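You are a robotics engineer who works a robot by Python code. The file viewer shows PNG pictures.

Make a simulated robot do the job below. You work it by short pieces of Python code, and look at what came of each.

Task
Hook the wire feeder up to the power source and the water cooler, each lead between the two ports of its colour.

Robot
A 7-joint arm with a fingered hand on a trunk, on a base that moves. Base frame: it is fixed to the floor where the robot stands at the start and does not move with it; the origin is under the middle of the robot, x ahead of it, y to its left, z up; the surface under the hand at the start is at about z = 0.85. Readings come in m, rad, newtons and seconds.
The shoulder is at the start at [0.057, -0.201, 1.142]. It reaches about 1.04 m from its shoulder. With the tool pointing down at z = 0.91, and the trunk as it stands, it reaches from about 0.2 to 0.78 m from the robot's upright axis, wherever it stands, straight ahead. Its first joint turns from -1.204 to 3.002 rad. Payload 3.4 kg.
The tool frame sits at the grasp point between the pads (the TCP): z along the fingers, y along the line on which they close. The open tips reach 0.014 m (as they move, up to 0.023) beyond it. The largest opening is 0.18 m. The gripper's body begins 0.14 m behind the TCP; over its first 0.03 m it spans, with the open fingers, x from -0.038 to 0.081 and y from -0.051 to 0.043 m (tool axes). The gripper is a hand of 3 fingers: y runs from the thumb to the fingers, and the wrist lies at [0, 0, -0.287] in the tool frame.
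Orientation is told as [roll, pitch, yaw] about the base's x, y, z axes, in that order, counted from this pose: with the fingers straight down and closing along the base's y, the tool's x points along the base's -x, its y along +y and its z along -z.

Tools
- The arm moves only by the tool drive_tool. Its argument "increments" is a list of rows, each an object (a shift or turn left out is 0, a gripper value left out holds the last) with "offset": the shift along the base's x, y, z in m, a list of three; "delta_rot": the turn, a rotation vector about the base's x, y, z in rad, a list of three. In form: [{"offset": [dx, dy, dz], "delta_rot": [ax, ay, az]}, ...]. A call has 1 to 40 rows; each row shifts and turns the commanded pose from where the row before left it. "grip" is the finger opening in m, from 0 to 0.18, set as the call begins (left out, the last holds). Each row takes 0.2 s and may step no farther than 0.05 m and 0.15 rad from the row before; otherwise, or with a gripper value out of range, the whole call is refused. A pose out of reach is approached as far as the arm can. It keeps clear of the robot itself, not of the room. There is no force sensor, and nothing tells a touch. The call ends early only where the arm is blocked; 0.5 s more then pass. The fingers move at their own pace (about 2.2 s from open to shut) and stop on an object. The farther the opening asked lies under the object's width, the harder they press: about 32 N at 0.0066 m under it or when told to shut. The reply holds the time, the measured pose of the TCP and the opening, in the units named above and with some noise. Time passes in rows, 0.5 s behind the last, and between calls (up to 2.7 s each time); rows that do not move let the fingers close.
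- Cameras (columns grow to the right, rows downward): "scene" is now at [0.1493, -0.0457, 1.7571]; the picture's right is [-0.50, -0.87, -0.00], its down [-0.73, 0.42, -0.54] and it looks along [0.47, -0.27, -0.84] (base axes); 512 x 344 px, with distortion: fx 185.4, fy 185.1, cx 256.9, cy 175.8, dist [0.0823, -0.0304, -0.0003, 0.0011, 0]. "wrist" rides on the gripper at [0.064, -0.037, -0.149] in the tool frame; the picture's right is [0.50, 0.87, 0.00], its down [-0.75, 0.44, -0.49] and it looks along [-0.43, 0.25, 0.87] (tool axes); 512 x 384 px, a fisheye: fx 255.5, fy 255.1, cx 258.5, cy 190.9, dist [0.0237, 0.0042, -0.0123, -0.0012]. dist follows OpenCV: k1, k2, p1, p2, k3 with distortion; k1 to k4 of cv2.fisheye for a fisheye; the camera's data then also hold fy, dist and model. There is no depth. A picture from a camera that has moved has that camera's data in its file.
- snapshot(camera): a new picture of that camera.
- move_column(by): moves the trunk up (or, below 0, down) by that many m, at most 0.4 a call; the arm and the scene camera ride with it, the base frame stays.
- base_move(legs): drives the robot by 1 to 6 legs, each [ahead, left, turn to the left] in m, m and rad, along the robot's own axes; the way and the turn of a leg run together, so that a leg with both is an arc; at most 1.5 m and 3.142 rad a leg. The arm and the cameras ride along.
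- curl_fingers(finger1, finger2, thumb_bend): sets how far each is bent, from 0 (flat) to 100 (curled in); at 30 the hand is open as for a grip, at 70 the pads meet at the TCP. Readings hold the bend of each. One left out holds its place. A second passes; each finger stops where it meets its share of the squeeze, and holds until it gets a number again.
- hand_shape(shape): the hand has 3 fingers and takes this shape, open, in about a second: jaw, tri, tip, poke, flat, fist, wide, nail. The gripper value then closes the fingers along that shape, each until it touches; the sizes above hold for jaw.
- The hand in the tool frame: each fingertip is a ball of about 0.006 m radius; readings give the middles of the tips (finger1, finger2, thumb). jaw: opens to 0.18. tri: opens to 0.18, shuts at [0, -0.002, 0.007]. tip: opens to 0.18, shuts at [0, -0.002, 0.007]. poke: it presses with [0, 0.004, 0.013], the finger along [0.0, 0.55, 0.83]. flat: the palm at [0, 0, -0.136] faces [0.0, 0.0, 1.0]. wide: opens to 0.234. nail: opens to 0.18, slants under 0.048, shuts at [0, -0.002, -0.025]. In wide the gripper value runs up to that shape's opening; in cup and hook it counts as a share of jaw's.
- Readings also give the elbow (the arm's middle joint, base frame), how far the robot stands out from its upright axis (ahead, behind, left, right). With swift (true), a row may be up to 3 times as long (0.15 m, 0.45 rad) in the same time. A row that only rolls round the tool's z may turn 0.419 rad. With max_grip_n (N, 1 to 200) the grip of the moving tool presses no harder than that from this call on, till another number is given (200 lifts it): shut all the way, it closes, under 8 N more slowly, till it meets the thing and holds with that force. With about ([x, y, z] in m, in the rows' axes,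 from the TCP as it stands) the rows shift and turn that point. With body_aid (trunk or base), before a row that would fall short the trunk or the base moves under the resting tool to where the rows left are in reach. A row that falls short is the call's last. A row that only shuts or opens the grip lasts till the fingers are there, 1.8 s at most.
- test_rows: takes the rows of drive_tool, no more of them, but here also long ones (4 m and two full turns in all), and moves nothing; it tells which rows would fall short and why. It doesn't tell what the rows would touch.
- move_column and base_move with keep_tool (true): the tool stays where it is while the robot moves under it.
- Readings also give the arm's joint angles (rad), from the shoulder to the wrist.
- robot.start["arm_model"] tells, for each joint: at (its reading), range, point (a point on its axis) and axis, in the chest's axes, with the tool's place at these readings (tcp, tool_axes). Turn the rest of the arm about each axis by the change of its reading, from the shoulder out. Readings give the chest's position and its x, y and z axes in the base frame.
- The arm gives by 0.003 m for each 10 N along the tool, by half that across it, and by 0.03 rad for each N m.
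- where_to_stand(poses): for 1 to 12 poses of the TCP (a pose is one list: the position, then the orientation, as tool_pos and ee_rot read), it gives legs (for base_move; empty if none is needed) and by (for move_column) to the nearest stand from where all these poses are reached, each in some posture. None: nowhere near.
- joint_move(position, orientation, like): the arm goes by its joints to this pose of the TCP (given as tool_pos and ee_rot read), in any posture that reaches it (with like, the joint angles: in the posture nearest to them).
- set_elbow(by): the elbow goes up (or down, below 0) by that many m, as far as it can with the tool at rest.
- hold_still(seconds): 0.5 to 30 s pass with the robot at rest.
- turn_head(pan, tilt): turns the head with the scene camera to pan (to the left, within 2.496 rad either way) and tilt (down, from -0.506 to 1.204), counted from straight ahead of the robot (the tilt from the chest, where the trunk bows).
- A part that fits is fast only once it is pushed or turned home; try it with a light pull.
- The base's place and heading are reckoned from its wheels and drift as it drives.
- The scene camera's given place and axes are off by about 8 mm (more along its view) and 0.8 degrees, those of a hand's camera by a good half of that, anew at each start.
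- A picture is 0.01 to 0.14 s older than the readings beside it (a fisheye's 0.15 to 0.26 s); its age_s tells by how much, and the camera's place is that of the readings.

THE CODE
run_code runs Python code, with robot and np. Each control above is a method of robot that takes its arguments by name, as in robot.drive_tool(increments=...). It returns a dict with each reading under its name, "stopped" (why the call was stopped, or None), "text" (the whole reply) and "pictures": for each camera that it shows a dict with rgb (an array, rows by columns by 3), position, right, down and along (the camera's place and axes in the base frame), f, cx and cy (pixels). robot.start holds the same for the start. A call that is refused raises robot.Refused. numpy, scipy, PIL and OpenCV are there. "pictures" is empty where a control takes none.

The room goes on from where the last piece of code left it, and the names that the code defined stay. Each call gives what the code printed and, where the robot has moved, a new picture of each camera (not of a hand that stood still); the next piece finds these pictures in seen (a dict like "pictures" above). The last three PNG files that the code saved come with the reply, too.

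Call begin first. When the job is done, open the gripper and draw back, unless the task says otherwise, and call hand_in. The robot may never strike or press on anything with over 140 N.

Request:
begin()

```text
The code runs in /workdir/runs/start0.
time: 0.0
tool_pos: [0.4026, -0.2609, 1.2237]
ee_rot: [0.001, -0.001, -0.002]
opening: 0.1797
shape: jaw
bend: [30.0, 30.0, 30.0]
fingertips: [[0.0829, 0.0477, 0.0073], [-0.0831, 0.0481, 0.0073], [0.0003, -0.0962, 0.0068]]
joint angles: [0.15, 2.543, 0.281, 1.717, -0.567, 1.628, 1.887]
elbow: [0.0823, -0.4094, 1.4652]
trunk travel left (down, up): [-0.25, 0.292]
robot x, y, heading: [-0.0014, -0.0036, 0.001]
stands out: [0.496, 0.256, 0.239, 0.498]
chest position: [0.0407, -0.0055, 1.1437]
chest axes: [[0.9921, 0.0006, -0.1258], [0.0, 1.0, 0.0044], [0.1258, -0.0044, 0.992]]
head pan, tilt: [-0.524, 0.991]
at 0 s; pictures: scene, wrist
```

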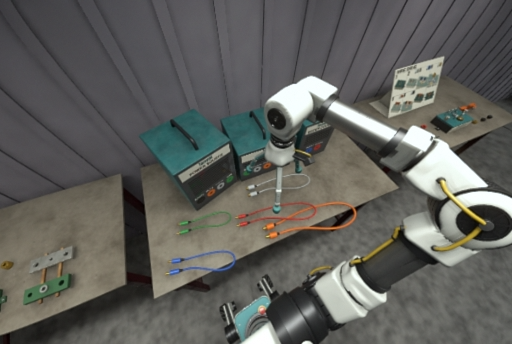

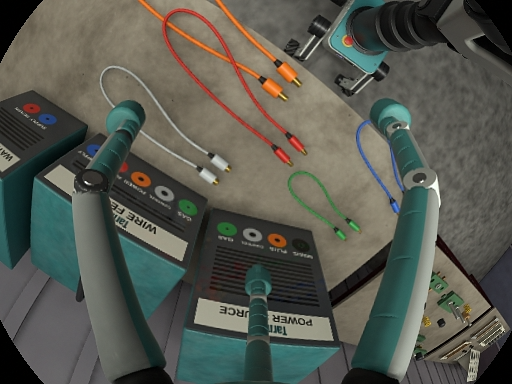

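```python
import cv2, numpy as np
from PIL import Image
print(robot.start.keys())
for k,v in robot.start.items():
    if k!='pictures' : print(k, v)
for c,p in robot.start['pictures'].items():
    print(c, {k:v for k,v in p.items() if k!='rgb'})
    Image.fromarray(p['rgb']).resize((p['rgb'].shape[1]*3,p['rgb'].shape[0]*3),Image.LANCZOS).save(f'{c}_big.png')
```

```text
dict_keys(['stopped', 'text', 'time', 'tool_pos', 'ee_rot', 'opening', 'shape', 'bend', 'fingertips', 'joint angles', 'elbow', 'trunk travel left (down, up)', 'robot x, y, heading', 'stands out', 'chest position', 'chest axes', 'head pan, tilt', 'pictures', 'arm_model'])
stopped None
text time: 0.0
tool_pos: [0.4026, -0.2609, 1.2237]
ee_rot: [0.001, -0.001, -0.002]
opening: 0.1797
shape: jaw
bend: [30.0, 30.0, 30.0]
fingertips: [[0.0829, 0.0477, 0.0073], [-0.0831, 0.0481, 0.0073], [0.0003, -0.0962, 0.0068]]
joint angles: [0.15, 2.543, 0.281, 1.717, -0.567, 1.628, 1.887]
elbow: [0.0823, -0.4094, 1.4652]
trunk travel left (down, up): [-0.25, 0.292]
robot x, y, heading: [-0.0014, -0.0036, 0.001]
stands out: [0.496, 0.256, 0.239, 0.498]
chest position: [0.0407, -0.0055, 1.1437]
chest axes: [[0.9921, 0.0006, -0.1258], [0.0, 1.0, 0.0044], [0.1258, -0.0044, 0.992]]
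head pan, tilt: [-0.524, 0.991]
time 0.0
tool_pos [0.4026, -0.2609, 1.2237]
ee_rot [0.001, -0.001, -0.002]
opening 0.1797
shape jaw
bend [30.0, 30.0, 30.0]
fingertips [[0.0829, 0.0477, 0.0073], [-0.0831, 0.0481, 0.0073], [0.0003, -0.0962, 0.0068]]
joint angles [0.15, 2.543, 0.281, 1.717, -0.567, 1.628, 1.887]
elbow [0.0823, -0.4094, 1.4652]
trunk travel left (down, up) [-0.25, 0.292]
robot x, y, heading [-0.0014, -0.0036, 0.001]
stands out [0.496, 0.256, 0.239, 0.498]
chest position [0.0407, -0.0055, 1.1437]
chest axes [[0.9921, 0.0006, -0.1258], [0.0, 1.0, 0.0044], [0.1258, -0.0044, 0.992]]
head pan, tilt [-0.524, 0.991]
arm_model {'at': [0.1508, 2.54364, 0.28047, 1.71793, -0.56741, 1.62822, 1.88688], 'range': [[-1.15192, 2.96706], [-0.40143, 2.56563], [-2.56563, 2.56563], [0.03491, 2.51327], [-2.86234, 2.86234], [-2.00713, 2.00713], [-3.00197, 3.00197]], 'point': [[0.0173, -0.121, 0.0009], [0.0173, -0.1959, 0.0012], [0.0027, -0.2605, 0.0958], [-0.0016, -0.4038, 0.3261], [0.105, -0.3853, 0.3735], [0.3104, -0.2475, 0.413], [0.3174, -0.248, 0.3584]], 'axis': [[-0.0006, -1.0, 0.0044], [-0.9883, -0.0001, -0.1525], [-0.1264, -0.5593, 0.8193], [-0.3556, 0.7966, 0.4889], [0.9346, 0.3091, 0.1761], [-0.3057, 0.951, -0.0469], [0.1281, -0.0077, -0.9917]], 'slides': [False, False, False, False, False, False, False], 'tcp': [0.3472, -0.2498, 0.1281], 'tool_axes': [[-0.9918, 0.0017, -0.1282], [0.0027, 1.0, -0.0074], [0.1281, -0.0077, -0.9917]]}
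scene {'position': array([ 0.1493, -0.0457,  1.7571]), 'right': array([-0.5001, -0.866 , -0.0027]), 'down': array([-0.7258,  0.4209, -0.5441]), 'along': array([ 0.4723, -0.2701, -0.839 ]), 'f': 185.4, 'cx': 256.9, 'cy': 175.8, 'fy': 185.1, 'dist': array([ 0.0823, -0.0304, -0.0003,  0.0011,  0.    ]), 'model': 'radial', 'age_s': 0.024}
wrist {'position': array([ 0.3385, -0.2963,  1.3708]), 'right': array([-0.4983,  0.867 ,  0.0016]), 'down': array([0.7548, 0.4329, 0.4927]), 'along': array([ 0.4265,  0.2468, -0.8701]), 'f': 255.5, 'cx': 258.5, 'cy': 190.9, 'fy': 255.1, 'dist': array([ 0.0237,  0.0042, -0.0123, -0.0012]), 'model': 'fisheye', 'age_s': 0.206}
at 0 s; pictures: scene_big.png, wrist_big.png
```

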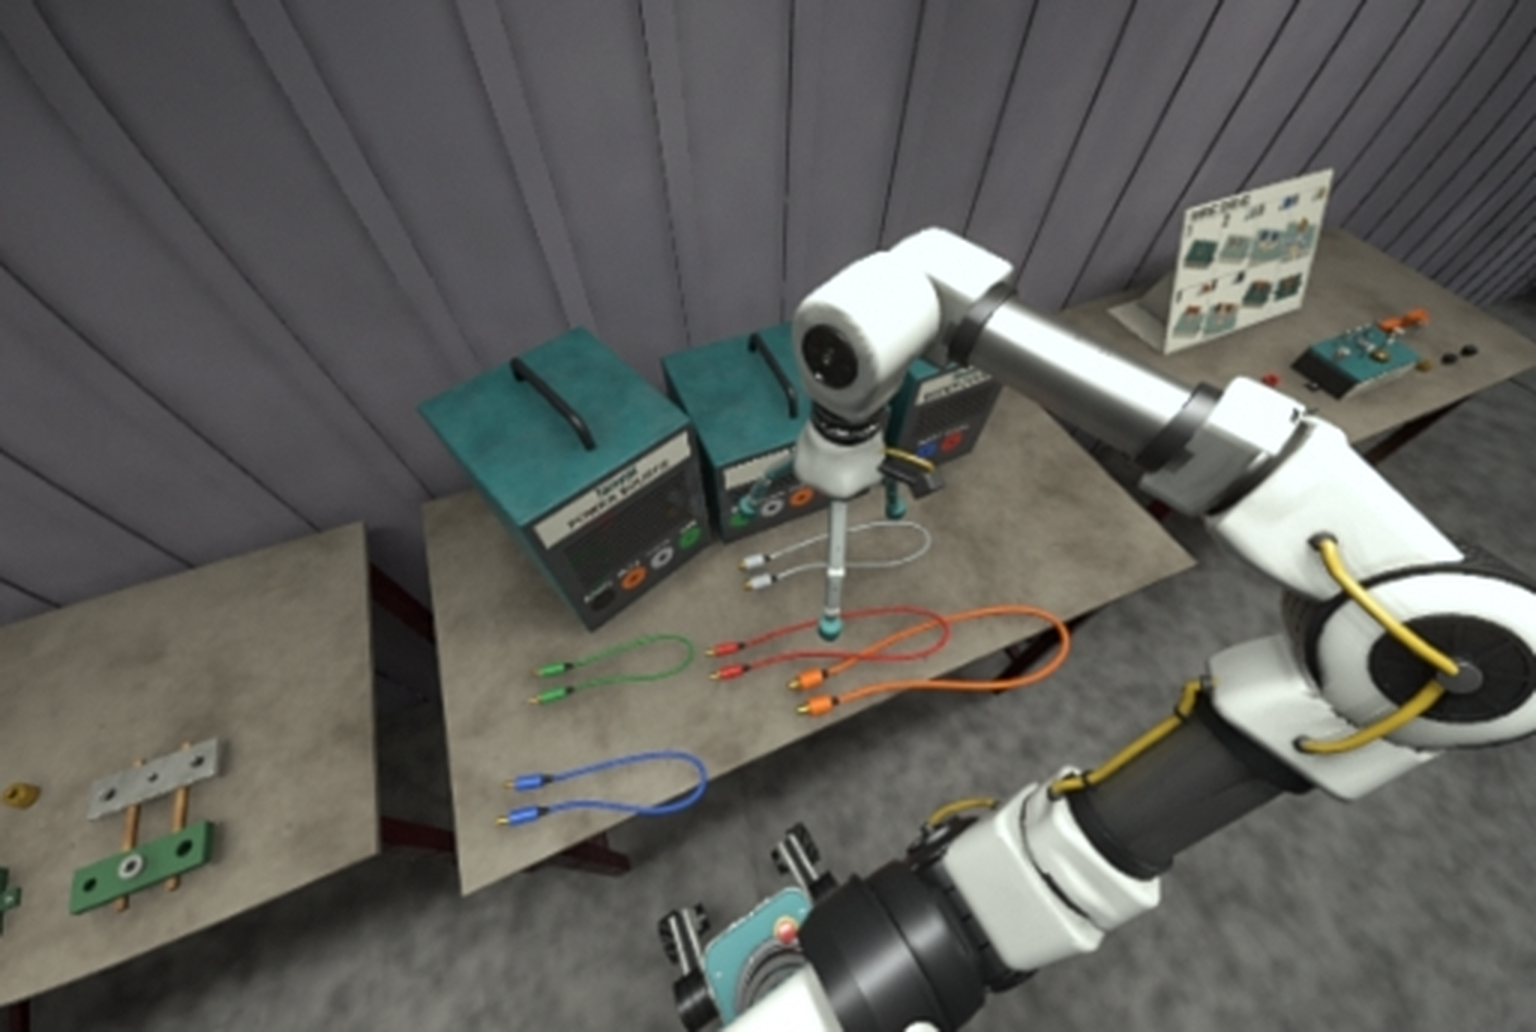

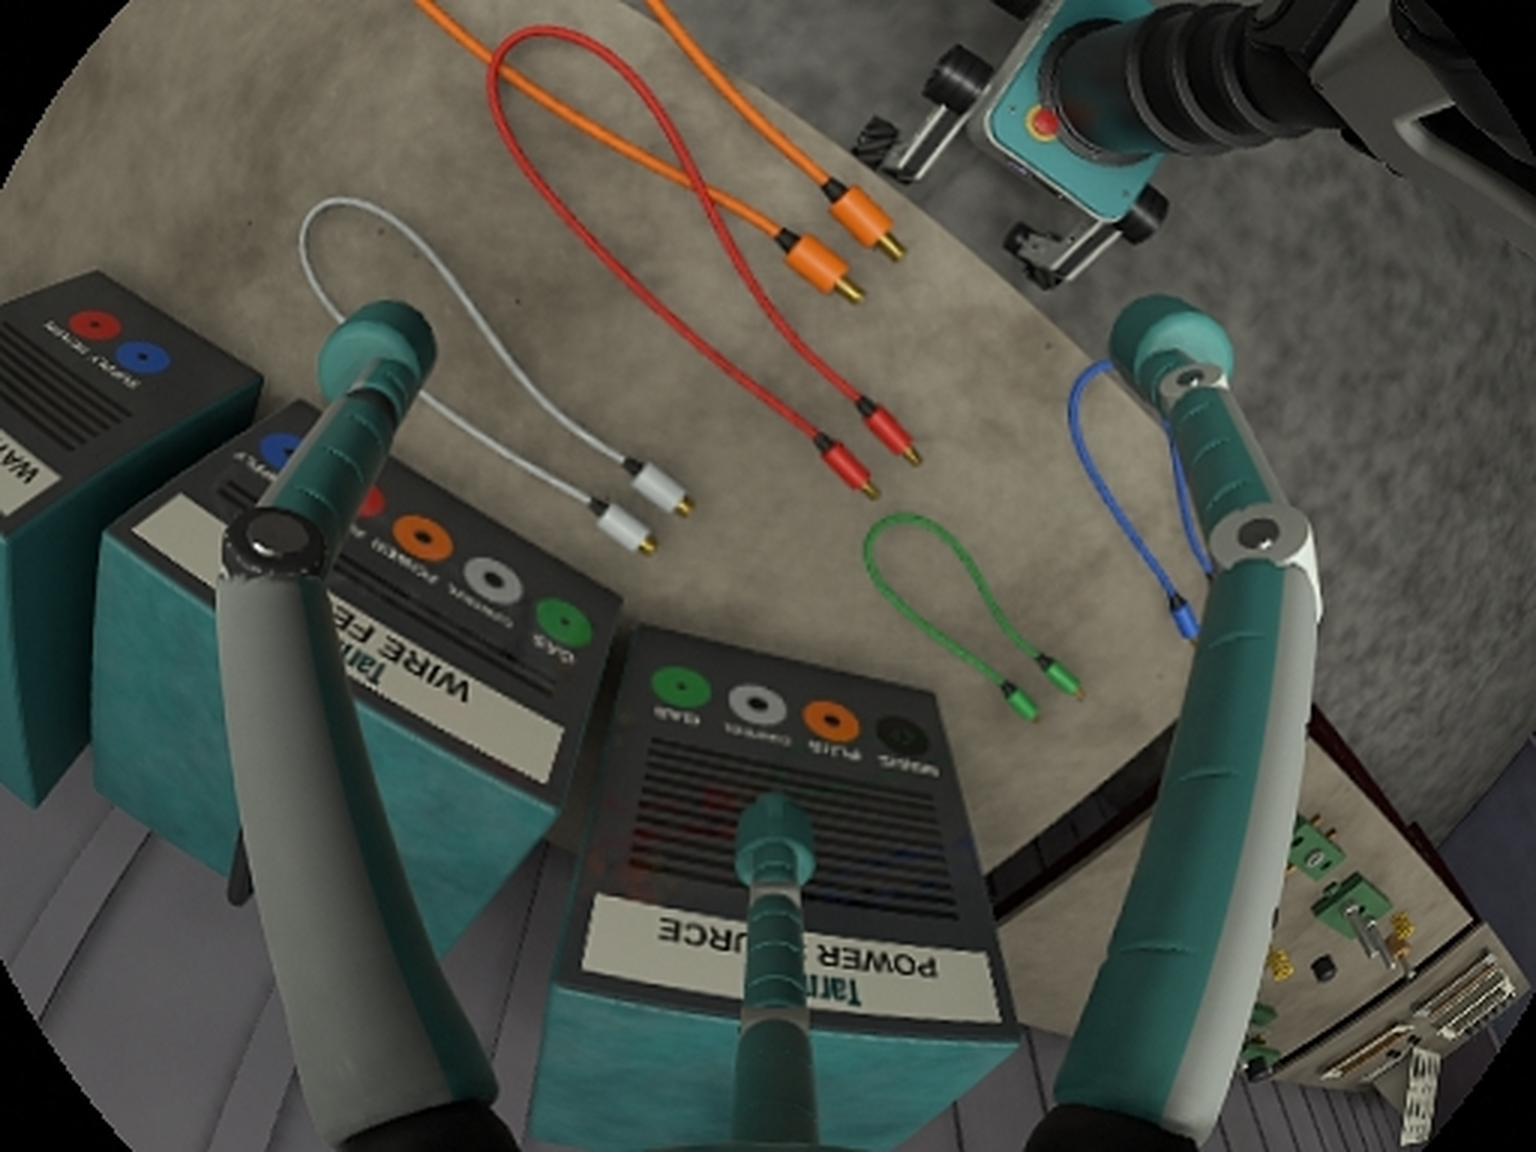

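```python
from scipy.spatial.transform import Rotation as Rot
from scipy.optimize import least_squares
np.set_printoptions(precision=4, suppress=True, linewidth=160)
def Kof(p): return np.array([[p['f'],0,p['cx']],[0,p['fy'],p['cy']],[0,0,1.]])
def Rof(p):
    M=np.array([p['right'],p['down'],p['along']]).T
    u,s,vt=np.linalg.svd(M); return u@vt
def ray_cam(p,uv):
    uv=np.array(uv,float).reshape(-1,1,2)
    if p['model']=='fisheye':
        x=(uv[:,0,0]-p['cx'])/p['f']; y=(uv[:,0,1]-p['cy'])/p['fy']
        rd=np.hypot(x,y); th=rd.copy(); k=p['dist']
        for _ in range(20):
            th=rd/(1+k[0]*th**2+k[1]*th**4+k[2]*th**6+k[3]*th**8)
        s=np.sin(th)/np.maximum(rd,1e-9)
        d=np.stack([x*s,y*s,np.cos(th)],1)
    else:
        n=cv2.undistortPointsIter(uv,Kof(p),np.array(p['dist']),None,None,(cv2.TERM_CRITERIA_COUNT|cv2.TERM_CRITERIA_EPS,100,1e-9))[:,0]
        d=np.c_[n,np.ones(len(n))]; d/=np.linalg.norm(d,axis=1)[:,None]
    return d
def ray(p,uv):
    d=ray_cam(p,uv)@Rof(p).T
    return d[0] if np.ndim(uv)==1 else d
def proj_cam(p,c):
    c=np.atleast_2d(c)
    if p['model']=='fisheye':
        r=np.hypot(c[:,0],c[:,1]); th=np.arctan2(r,c[:,2]); k=p['dist']
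        td=th*(1+k[0]*th**2+k[1]*th**4+k[2]*th**6+k[3]*th**8)
        s=td/np.maximum(r,1e-12)
        return np.stack([p['f']*c[:,0]*s+p['cx'],p['fy']*c[:,1]*s+p['cy']],1)
    else:
        return cv2.projectPoints(c.reshape(-1,1,3).astype(float),np.zeros(3),np.zeros(3),Kof(p),np.array(p['dist']))[0][:,0]
def proj(p,X):
    X=np.array(X,float); c=(np.atleast_2d(X)-p['position'])@Rof(p)
    o=proj_cam(p,c)
    return o[0] if X.ndim==1 else o
def onz(p,uv,z):
    d=ray(p,uv); o=np.array(p['position'])
    if d.ndim==1: return o+d*(z-o[2])/d[2]
    return o+d*((z-o[2])/d[:,2])[:,None]
def tri(obs):
    A=np.zeros((3,3)); b=np.zeros(3)
    for p,uv in obs:
        d=ray(p,uv); M=np.eye(3)-np.outer(d,d); A+=M; b+=M@p['position']
    X=np.linalg.solve(A,b)
    return X,[np.round(proj(p,X)-uv,1) for p,uv in obs]
R0=np.diag([-1.,1,-1])
def Rtool(rpy): return Rot.from_euler('xyz',rpy).as_matrix()@R0
def rpyof(R): return Rot.from_matrix(R@R0.T).as_euler('xyz')
def big(p,name,s=3,box=None):
    im=Image.fromarray(p['rgb'])
    if box: im=im.crop(box)
    im.resize((int(im.width*s),int(im.height*s)),Image.BICUBIC).save(name)
S0=robot.start['pictures']['scene']; W0=robot.start['pictures']['wrist']
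f3=lambda u,v:((u+.5)/3-.5,(v+.5)/3-.5)
pairs={'ps_green':((689,537),(681,688)),'ps_white':((661,557),(757,705)),'ps_orange':((631,578),(831,721)),'ps_black':((601,600),(903,738)),
'wf_white':((771,507),(493,581)),'wf_orange':((801,496),(423,538)),'wc_blue':((927,448),(142,357)),'wc_red':((952,440),(95,325)),
'orangeA':((806,680),(815,263)),'orangeB':((818,706),(862,217)),'redA':((722,649),(845,465)),'redB':((729,671),(889,430)),
'greenA':((549,669),(1020,703)),'greenB':((548,695),(1061,678)),'whiteA':((754,562),(622,526)),'whiteB':((760,582),(659,487)),
'psBL':((592,631),(936,693)),'psBR':((711,541),(638,627)),'psTL':((520,526),(1018,1040)),'psTR':((692,424),(553,985))}
for k,(a,b) in pairs.items():
    print(k,*tri([(S0,f3(*a)),(W0,f3(*b))]))
for c in [(463,893),(423,505),(1194,564)]: print(onz(S0,f3(*c),0.85))
```

```text
ps_green [ 0.6823 -0.1802  0.9157] [array([-0. , -0.2]), array([ 0.3, -0.4])]
ps_white [ 0.672  -0.1207  0.9106] [array([-0. , -0.1]), array([ 0.2, -0.2])]
ps_orange [ 0.6616 -0.0598  0.9059] [array([0., 0.]), array([-0.,  0.])]
ps_black [ 0.6452 -0.0014  0.9108] [array([-0., -0.]), array([ 0. , -0.1])]
wf_white [ 0.666  -0.3398  0.9159] [array([-0. , -0.3]), array([ 0.5, -0.5])]
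wf_orange [ 0.654  -0.3972  0.9244] [array([-0. , -0.2]), array([ 0.4, -0.3])]
wc_blue [ 0.6338 -0.6728  0.9171] [array([-0.4, -0. ]), array([-0.4, -0.8])]
wc_red [ 0.6166 -0.714   0.9348] [array([-0.4, -0.2]), array([-0.1, -1.2])]
orangeA [ 0.3778 -0.2422  0.8315] [array([0.2, 0.1]), array([-0. ,  0.6])]
orangeB [ 0.3319 -0.2335  0.8413] [array([-0.2, -0.1]), array([-0. , -0.4])]
redA [ 0.4969 -0.1448  0.8298] [array([0.1, 0.2]), array([-0.1,  0.5])]
redB [ 0.4524 -0.1358  0.8442] [array([0.1, 0.1]), array([-0. ,  0.2])]
greenA [0.6099 0.1212 0.8357] [array([0.1, 0.3]), array([-0.3,  0.5])]
greenB [0.5667 0.1349 0.8392] [array([0.2, 0.3]), array([-0.3,  0.6])]
whiteA [ 0.6136 -0.2718  0.8505] [array([-0.1, -0.3]), array([ 0.4, -0.8])]
whiteB [ 0.5717 -0.2611  0.8489] [array([-0.1, -0.3]), array([ 0.3, -0.7])]
psBL [0.6331 0.036  0.8455] [array([0.1, 0.3]), array([-0.3,  0.6])]
psBR [ 0.6926 -0.2225  0.8519] [array([-0. , -0.1]), array([ 0.1, -0.1])]
psTL [0.6337 0.0341 1.1767] [array([0. , 0.2]), array([-0.2,  0.3])]
psTR [ 0.6796 -0.2223  1.1841] [array([ 0.1, -0.4]), array([ 1. , -0.6])]
[0.3653 0.3061 0.85  ]
[1.0486 0.2241 0.85  ]
[ 0.2131 -0.9557  0.85  ]
at 0 s; pictures: none, as the robot has not moved
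```

```python
def show(r,keys=('tool_pos','ee_rot','opening','bend','fingertips','stopped')):
    print(' | '.join(f"{k}={r.get(k)}" for k in keys))
for sh in ['jaw','tip','nail']:
    r=robot.hand_shape(shape=sh); print(sh); show(r,('opening','bend','fingertips'))
    for g in [0.08,0.045,0.03,0.015]:
        r=robot.drive_tool(increments=[{}],grip=g) if False else robot.drive_tool(increments=[{"offset":[0,0,0]}]*3,grip=g)
        show(r,('opening','bend','fingertips'))
    big(r['pictures']['wrist'],f'w_{sh}.png',2)
print(r['text'])
```

```text
jaw
opening=0.1797 | bend=[30.0, 30.0, 30.0] | fingertips=[[0.0829, 0.0477, 0.0073], [-0.0831, 0.0481, 0.0073], [0.0003, -0.0962, 0.0068]]
opening=0.0797 | bend=[52.0, 52.0, 52.0] | fingertips=[[0.0397, 0.0232, 0.0078], [-0.0405, 0.0233, 0.008], [-0.0003, -0.0474, 0.008]]
opening=0.0452 | bend=[60.0, 60.0, 60.0] | fingertips=[[0.025, 0.0147, 0.0068], [-0.0241, 0.015, 0.0071], [-0.0003, -0.0296, 0.0073]]
opening=0.0282 | bend=[64.0, 64.0, 63.0] | fingertips=[[0.0184, 0.0096, 0.0073], [-0.0174, 0.0095, 0.0079], [-0.0001, -0.0208, 0.007]]
opening=0.0148 | bend=[67.0, 67.0, 66.0] | fingertips=[[0.0116, 0.0074, 0.0074], [-0.0123, 0.0069, 0.0068], [0.0, -0.0132, 0.0068]]
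Traceback (most recent call last):
  File "code3", line 9, in <module>
    big(r['pictures']['wrist'],f'w_{sh}.png',2)
        ~~~~~~~~~~~~~^^^^^^^^^
KeyError: 'wrist'
at 8 s; pictures: scene, wrist
```

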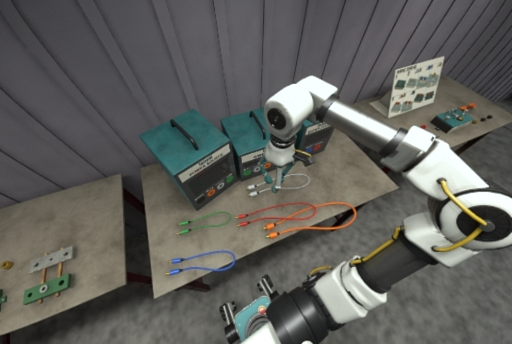

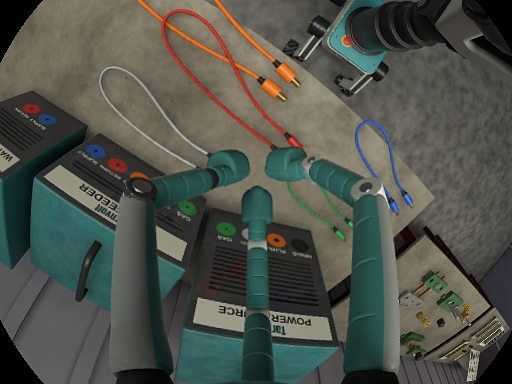

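```python
def snap(c='wrist'):
    r=robot.snapshot(camera=c); return r['pictures'][c]
r=robot.snapshot(camera='wrist'); print(r.keys()); 
big(r['pictures']['wrist'],'w_jaw.png',4,(130,100,390,300))
for sh in ['tip','nail']:
    r=robot.hand_shape(shape=sh); print(sh); show(r,('opening','bend','fingertips'))
    for g in [0.08,0.045,0.03,0.015]:
        r=robot.drive_tool(increments=[{"offset":[0,0,0]}]*3,grip=g)
        show(r,('opening','bend','fingertips'))
    big(snap(),f'w_{sh}.png',4,(130,100,390,300))
print(r['text'])
```

```text
dict_keys(['stopped', 'text', 'taken', 'pictures'])
tip
opening=0.1784 | bend=[31.0, 31.0, 30.0] | fingertips=[[0.0826, 0.0482, 0.0066], [-0.0821, 0.0476, 0.0073], [0.0004, -0.0967, 0.0077]]
opening=0.0799 | bend=[52.0, 52.0, 52.0] | fingertips=[[0.0393, 0.023, 0.0067], [-0.0393, 0.0232, 0.0074], [0.0002, -0.0466, 0.0071]]
opening=0.0446 | bend=[60.0, 60.0, 60.0] | fingertips=[[0.0256, 0.0147, 0.008], [-0.0246, 0.0141, 0.0081], [0.0, -0.0296, 0.0065]]
opening=0.0301 | bend=[63.0, 63.0, 64.0] | fingertips=[[0.0188, 0.0109, 0.0064], [-0.0186, 0.0108, 0.0071], [-0.0002, -0.0207, 0.0076]]
opening=0.0135 | bend=[67.0, 67.0, 67.0] | fingertips=[[0.0115, 0.0064, 0.0087], [-0.0121, 0.0053, 0.0079], [0.0, -0.0128, 0.0071]]
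nail
opening=0.1795 | bend=[30.0, 30.0, 30.0] | fingertips=[[0.083, 0.0481, 0.0088], [-0.0833, 0.0477, 0.0076], [-0.0003, -0.0956, 0.0071]]
opening=0.0789 | bend=[52.0, 52.0, 52.0] | fingertips=[[0.0399, 0.0234, 0.0082], [-0.0403, 0.0226, 0.008], [0.0004, -0.0465, 0.0084]]
opening=0.045 | bend=[64.0, 64.0, 48.0] | fingertips=[[0.0243, 0.0137, -0.025], [-0.0252, 0.0139, -0.0236], [0.0006, -0.0285, -0.025]]
opening=0.0289 | bend=[69.0, 69.0, 48.0] | fingertips=[[0.0174, 0.011, -0.0256], [-0.0177, 0.0106, -0.0249], [0.0007, -0.0208, -0.0258]]
opening=0.0153 | bend=[72.0, 72.0, 48.0] | fingertips=[[0.0122, 0.0064, -0.0248], [-0.0124, 0.0071, -0.0248], [0.0003, -0.0137, -0.0253]]
time: 22.8
tool_pos: [0.4006, -0.2596, 1.2263]
ee_rot: [0.001, 0.001, -0.002]
opening: 0.0153
shape: nail
bend: [72.0, 72.0, 48.0]
fingertips: [[0.0122, 0.0064, -0.0248], [-0.0124, 0.0071, -0.0248], [0.0003, -0.0137, -0.0253]]
joint angles: [0.154, 2.545, 0.281, 1.719, -0.564, 1.63, 1.888]
elbow: [0.0791, -0.4103, 1.4652]
joints allow a turn about the tool's z of: [1.047, -5.236]
trunk travel left (down, up): [-0.25, 0.292]
robot x, y, heading: [-0.0014, -0.0036, 0.001]
stands out: [0.481, 0.256, 0.239, 0.497]
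chest position: [0.0407, -0.0055, 1.1437]
chest axes: [[0.9921, 0.0006, -0.1258], [0.0, 1.0, 0.0044], [0.1258, -0.0044, 0.992]]
head pan, tilt: [-0.524, 0.991]
at 23 s; pictures: scene, wrist, w_jaw.png, w_tip.png, w_nail.png
```

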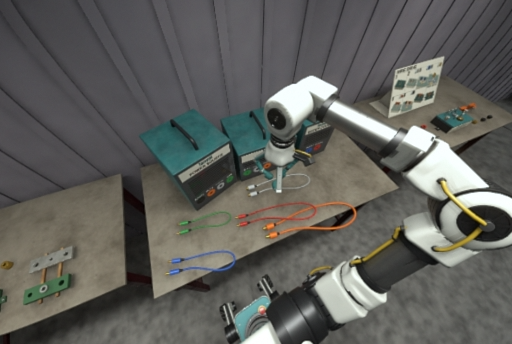

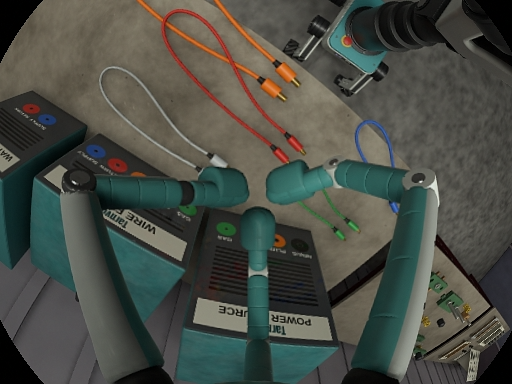

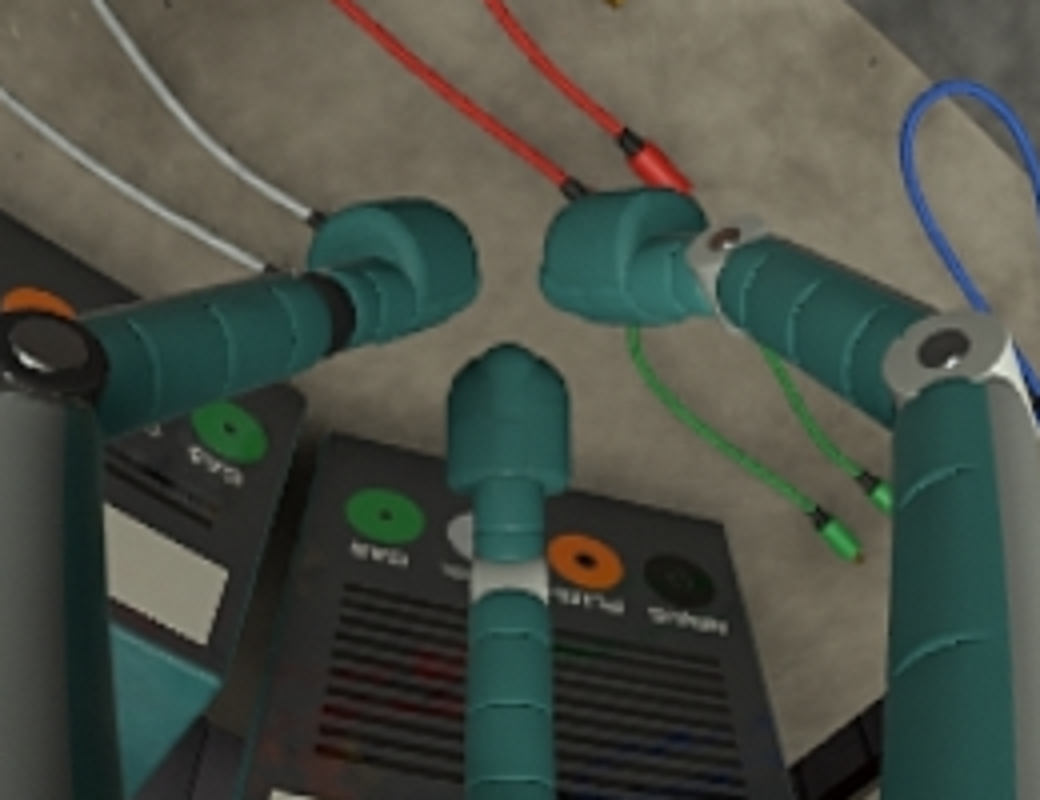

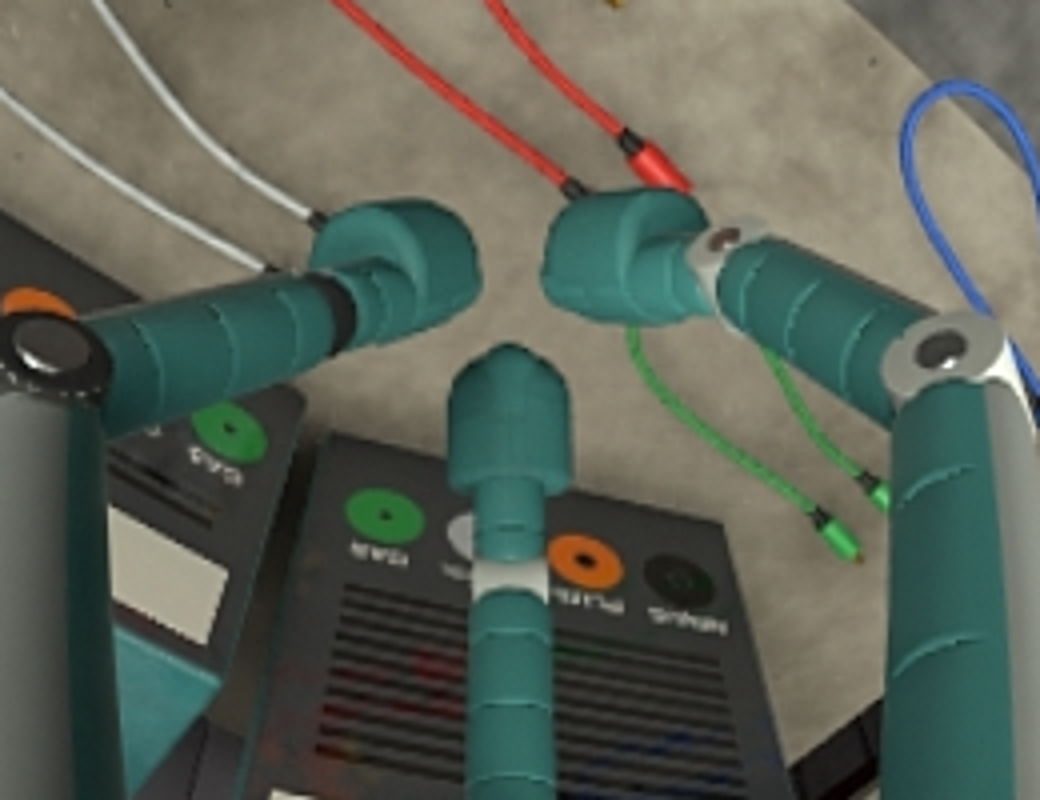

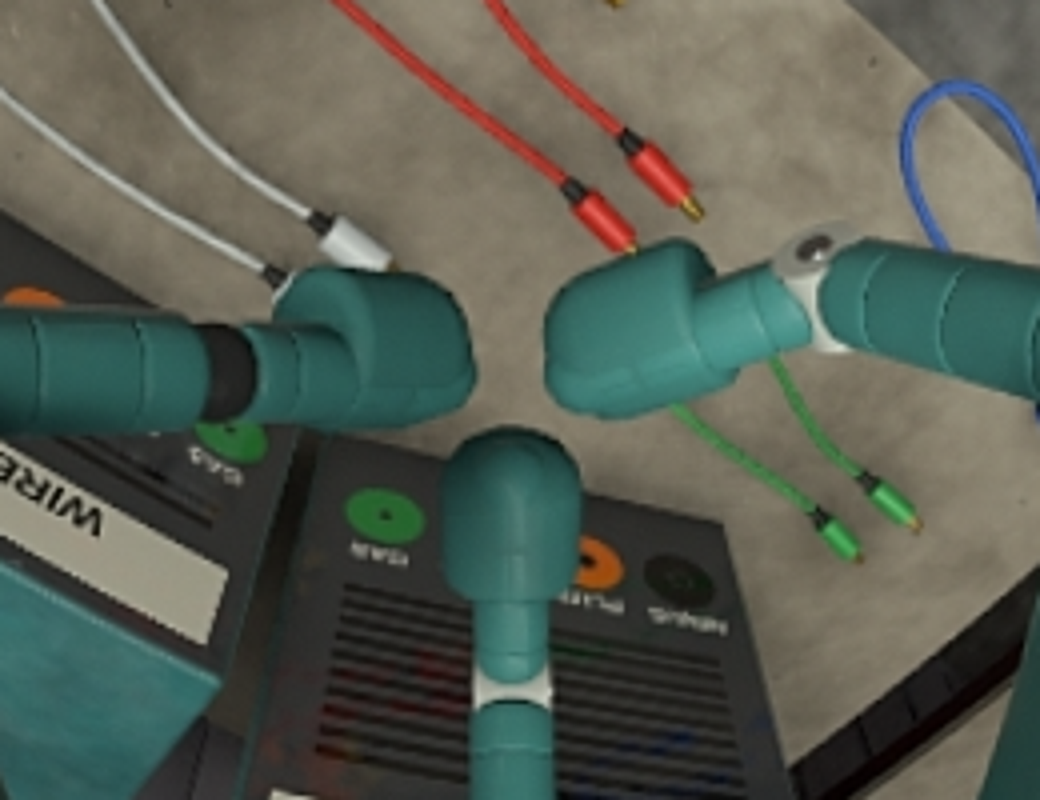

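```python
import pickle
r=robot.hand_shape(shape='jaw')
LAST=[r]
def upd(r): LAST[0]=r; return r
def pose(r=None):
    r=r or LAST[0]; return np.array(r['tool_pos']),Rtool(r['ee_rot'])
P=[];C=[]
for i in range(8):
    r=upd(robot.hold_still(seconds=0.5)); P.append(np.r_[r['tool_pos'],r['ee_rot'],r['joint angles']])
    p=snap(); C.append(np.r_[p['position'],p['along'],p['right']])
print(np.array(P)); print(np.array(C))
rr=robot.snapshot(camera='wrist'); print(rr['text'], rr['taken'])
print(robot.test_rows(increments=[{"offset":[0,0,-0.1]}]))
```

```text
[[ 0.4006 -0.2596  1.2263  0.001   0.001  -0.002   0.154   2.545   0.281   1.719  -0.564   1.63    1.888 ]
 [ 0.4006 -0.2596  1.2263  0.001   0.001  -0.002   0.154   2.545   0.281   1.719  -0.564   1.63    1.888 ]
 [ 0.4006 -0.2596  1.2263  0.001   0.001  -0.002   0.154   2.545   0.281   1.719  -0.564   1.63    1.888 ]
 [ 0.4006 -0.2596  1.2263  0.001   0.001  -0.002   0.154   2.545   0.281   1.719  -0.564   1.63    1.888 ]
 [ 0.4006 -0.2596  1.2263  0.001   0.001  -0.002   0.154   2.545   0.281   1.719  -0.564   1.63    1.888 ]
 [ 0.4006 -0.2596  1.2263  0.001   0.001  -0.002   0.154   2.545   0.281   1.719  -0.564   1.63    1.888 ]
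 [ 0.4006 -0.2596  1.2263  0.001   0.001  -0.002   0.154   2.545   0.281   1.719  -0.564   1.63    1.888 ]
 [ 0.4006 -0.2596  1.2263  0.001   0.001  -0.002   0.154   2.545   0.281   1.719  -0.564   1.63    1.888 ]]
[[ 0.3374 -0.2966  1.3724  0.4256  0.2466 -0.8706 -0.4995  0.8664  0.0013]
 [ 0.3374 -0.2966  1.3724  0.4256  0.2466 -0.8706 -0.4995  0.8664  0.0012]
 [ 0.3374 -0.2966  1.3724  0.4256  0.2466 -0.8706 -0.4995  0.8664  0.0012]
 [ 0.3374 -0.2966  1.3724  0.4255  0.2466 -0.8706 -0.4995  0.8664  0.0012]
 [ 0.3374 -0.2966  1.3724  0.4255  0.2466 -0.8706 -0.4995  0.8664  0.0012]
 [ 0.3374 -0.2966  1.3724  0.4255  0.2466 -0.8706 -0.4995  0.8664  0.0013]
 [ 0.3374 -0.2966  1.3724  0.4256  0.2466 -0.8706 -0.4995  0.8664  0.0012]
 [ 0.3374 -0.2966  1.3724  0.4255  0.2466 -0.8706 -0.4995  0.8664  0.0013]]
taken 
{'stopped': None, 'text': 'every row is in reach\nfingertips at the last pose, as now bent (base frame): [[0.319, -0.211, 1.118], [0.485, -0.211, 1.118], [0.402, -0.356, 1.118]]', 'every row is in reach': '', 'fingertips at the last pose, as now bent (base frame)': [[0.319, -0.211, 1.118], [0.485, -0.211, 1.118], [0.402, -0.356, 1.118]], 'pictures': {}}
at 28 s; pictures: scene, wrist
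```

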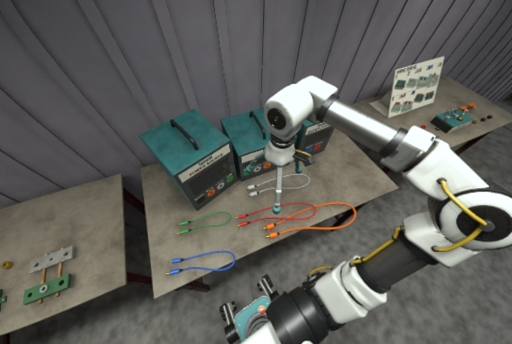

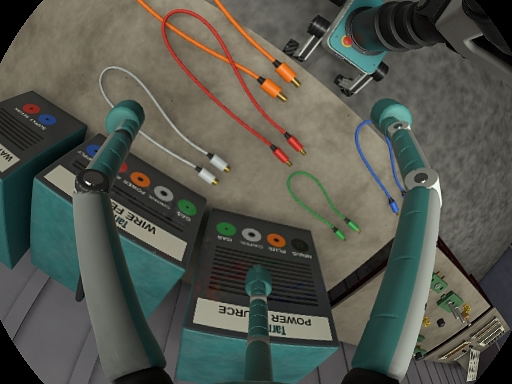

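```python
AM=robot.start['arm_model']
def fk(q,r=None):
    r=r or LAST[0]
    T=np.eye(4); pts=[]; axs=[]
    for i in range(7):
        p=np.array(AM['point'][i]); a=np.array(AM['axis'][i]); a=a/np.linalg.norm(a)
        pts.append(T[:3,:3]@p+T[:3,3]); axs.append(T[:3,:3]@a)
        Ri=Rot.from_rotvec(a*(q[i]-AM['at'][i])).as_matrix()
        Ti=np.eye(4); Ti[:3,:3]=Ri; Ti[:3,3]=p-Ri@p; T=T@Ti
    tcp=T[:3,:3]@np.array(AM['tcp'])+T[:3,3]; Rt=T[:3,:3]@np.array(AM['tool_axes']).T
    Cp=np.array(r['chest position']); Cr=np.array(r['chest axes']).T
    return Cp+Cr@tcp, Cr@Rt, np.array(pts)@Cr.T+Cp, np.array(axs)@Cr.T
print(fk(LAST[0]['joint angles']))
CMD=[np.array(robot.start['tool_pos']),Rtool(robot.start['ee_rot'])]
def rows_to(p0,Ra,p1,Rb,step=0.03,rstep=0.1,nmin=1):
    dp=np.array(p1)-p0; rv=Rot.from_matrix(Rb@Ra.T).as_rotvec()
    n=max(nmin,int(np.ceil(np.linalg.norm(dp)/step)),int(np.ceil(np.linalg.norm(rv)/rstep)))
    return [{"offset":(dp/n).tolist(),"delta_rot":(rv/n).tolist()} for _ in range(n)]
def test(p1,Rb,verbose=True):
    p0,Ra=pose(); rr=robot.test_rows(increments=rows_to(p0,Ra,p1,Rb,0.05,0.14)[:40])
    ok='every row is in reach' in rr['text']
    if verbose and not ok: print(rr['text'])
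    return ok
def goto(p1,Rb=None,step=0.03,rstep=0.1,check=True,quiet=False,frm=None,**kw):
    p0,Ra=frm if frm is not None else pose()
    if Rb is None: Rb=Ra
    if check and not test(p1,Rb): raise RuntimeError('not reachable')
    rows=rows_to(p0,Ra,p1,Rb,step,rstep)
    for i in range(0,len(rows),40):
        r=upd(robot.drive_tool(increments=rows[i:i+40],**kw))
        if r['stopped']: print('STOPPED',r['stopped']); break
    p,R=pose()
    if not quiet: print('at',p,'err mm',np.round((p-p1)*1000,1),'rot err',np.round(Rot.from_matrix(R@Rb.T).as_rotvec(),3),'q',r['joint angles'])
    return r
VIEWS={}
def view(name,save=True,s=2.5,box=None,n=1,cam='wrist'):
    upd(robot.hold_still(seconds=0.5))
    p=dict(snap(cam))
    if n>1:
        acc=p['rgb'].astype(float)
        for _ in range(n-1): acc+=snap(cam)['rgb']
        p['rgb']=np.round(acc/n).astype(np.uint8)
    p['r']={k:v for k,v in LAST[0].items() if k!='pictures'}
    VIEWS[name]=p
    if save: big(p,f'{name}.png',s,box)
    return p
view('v0',False,n=3)
goto([0.42,-0.25,1.08],Rtool([0,0,0])); view('v1',n=3)
goto([0.45,-0.22,0.96],Rtool([0,0,0])); view('v2',n=3)
print(LAST[0]['text'])
```

```text
(array([ 0.3999, -0.2545,  1.2272]), array([[-1.0001,  0.0017,  0.0022],
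       [ 0.0016,  1.    , -0.0023],
       [-0.0023, -0.0023, -0.9999]]), array([[ 0.058 , -0.1265,  1.1419],
       [ 0.058 , -0.2014,  1.1419],
       [ 0.0551, -0.2663,  1.2373],
       [ 0.0791, -0.4103,  1.466 ],
       [ 0.1907, -0.3918,  1.4999],
       [ 0.3993, -0.2538,  1.5144],
       [ 0.3993, -0.254 ,  1.4594]]), array([[-0.    , -1.    ,  0.    ],
       [-0.9996, -0.    , -0.0302],
       [-0.025 , -0.5618,  0.8269],
       [-0.2935,  0.7948,  0.5311],
       [ 0.9489,  0.3099,  0.0605],
       [-0.3103,  0.9506, -0.0029],
       [ 0.0022, -0.0023, -0.9999]]))
at [ 0.4212 -0.2476  1.0784] err mm [ 1.2  2.4 -1.6] rot err [ 0.001 -0.001 -0.002] q [-0.058, 2.367, 0.375, 1.96, -0.808, 1.381, 2.117]
at [ 0.4487 -0.22    0.9615] err mm [-1.3  0.   1.5] rot err [ 0.001 -0.001 -0.002] q [-0.377, 2.36, 0.476, 2.014, -0.998, 1.162, 2.281]
time: 32.5
tool_pos: [0.4492, -0.2196, 0.9611]
ee_rot: [0.001, -0.001, -0.002]
opening: 0.1795
shape: jaw
bend: [30.0, 30.0, 29.0]
fingertips: [[0.0834, 0.0474, 0.0076], [-0.0825, 0.0482, 0.0077], [-0.0001, -0.0973, 0.0075]]
joint angles: [-0.379, 2.361, 0.476, 2.012, -0.998, 1.161, 2.281]
elbow: [0.2169, -0.4602, 1.3775]
trunk travel left (down, up): [-0.25, 0.292]
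robot x, y, heading: [-0.0014, -0.0036, 0.001]
stands out: [0.55, 0.256, 0.239, 0.554]
chest position: [0.0413, -0.0053, 1.143]
chest axes: [[0.9919, 0.0006, -0.127], [0.0, 1.0, 0.0044], [0.127, -0.0044, 0.9919]]
head pan, tilt: [-0.524, 0.991]
at 33 s; pictures: scene, wrist, v1.png, v2.png
```

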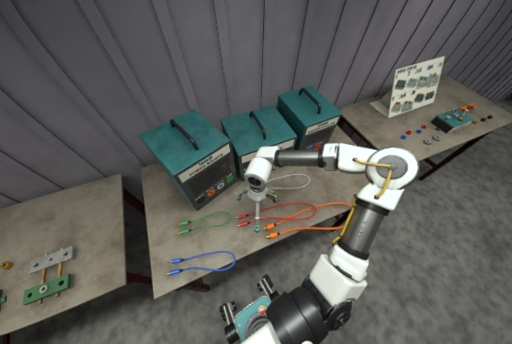

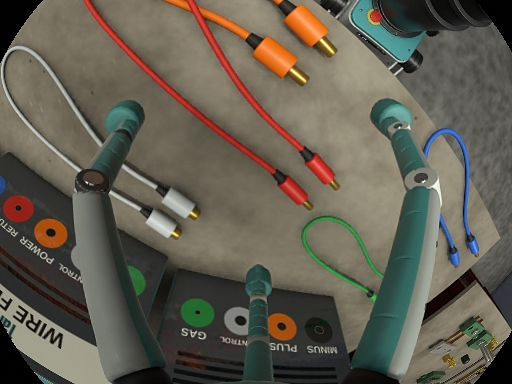

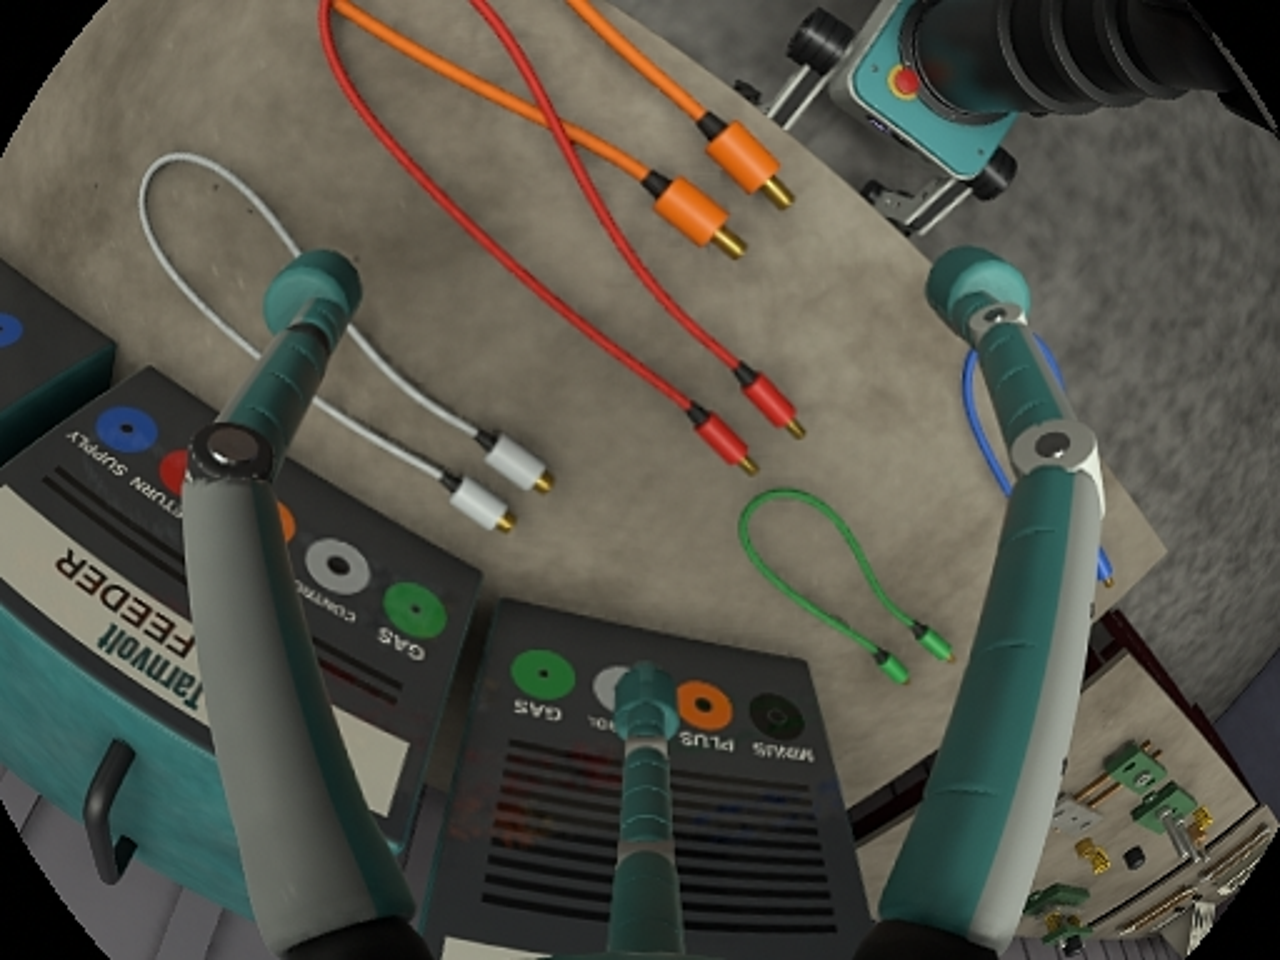

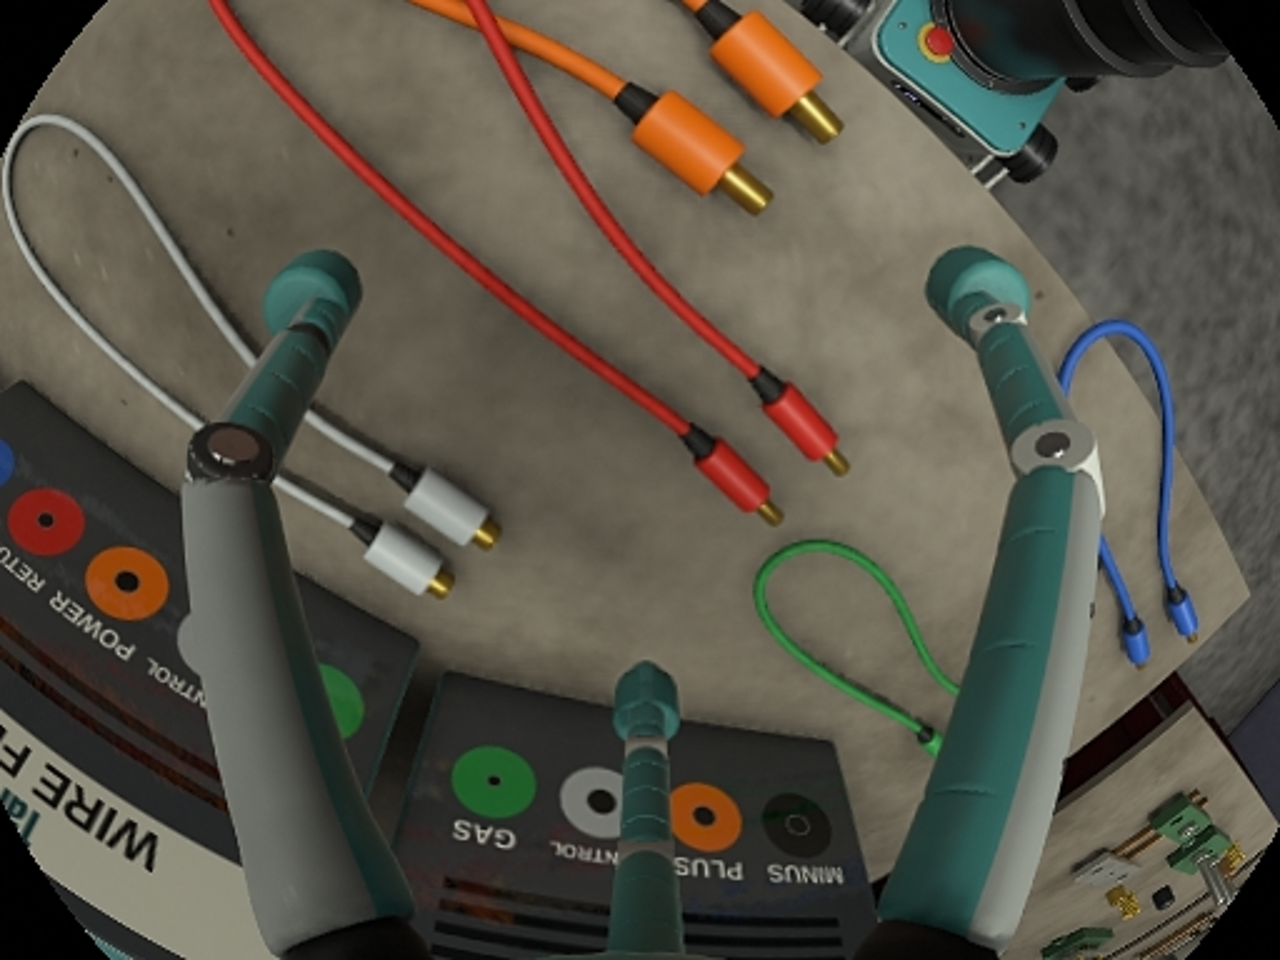

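```python
goto([0.46,-0.15,1.0],Rtool([0,-0.6,0])); view('v3',n=3)
goto([0.48,-0.38,0.98],Rtool([0,-0.6,-0.3])); view('v4',n=3)
goto([0.46,-0.58,0.98],Rtool([0,-0.6,-0.6])); view('v5',n=3)
print(LAST[0]['text'])
```

```text
at [ 0.4621 -0.1535  1.001 ] err mm [ 2.1 -3.5  1. ] rot err [0.001 0.01  0.006] q [-0.108, 2.559, 0.513, 2.403, -1.504, 0.754, 3.019]
at [ 0.4799 -0.3792  0.9781] err mm [-0.1  0.8 -1.9] rot err [-0.005 -0.008 -0.006] q [0.279, 2.103, -0.087, 2.304, -1.698, 0.974, 2.737]
at [ 0.4585 -0.5811  0.9796] err mm [-1.5 -1.1 -0.4] rot err [0.002 0.003 0.003] q [0.606, 2.169, -0.637, 2.011, -1.587, 0.853, 2.449]
time: 40.3
tool_pos: [0.4585, -0.5811, 0.9795]
ee_rot: [-0.002, -0.598, -0.597]
opening: 0.1795
shape: jaw
bend: [30.0, 30.0, 29.0]
fingertips: [[0.0834, 0.0474, 0.0076], [-0.0825, 0.0482, 0.0077], [-0.0001, -0.0973, 0.0075]]
joint angles: [0.604, 2.171, -0.635, 2.012, -1.588, 0.855, 2.452]
elbow: [-0.0109, -0.526, 1.3323]
trunk travel left (down, up): [-0.25, 0.292]
robot x, y, heading: [-0.0014, -0.0036, 0.001]
stands out: [0.555, 0.257, 0.239, 0.674]
chest position: [0.039, -0.0068, 1.1441]
chest axes: [[0.9921, 0.0007, -0.1256], [0.0, 1.0, 0.0061], [0.1256, -0.006, 0.9921]]
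head pan, tilt: [-0.524, 0.991]
at 40 s; pictures: scene, wrist, v3.png, v4.png, v5.png
```

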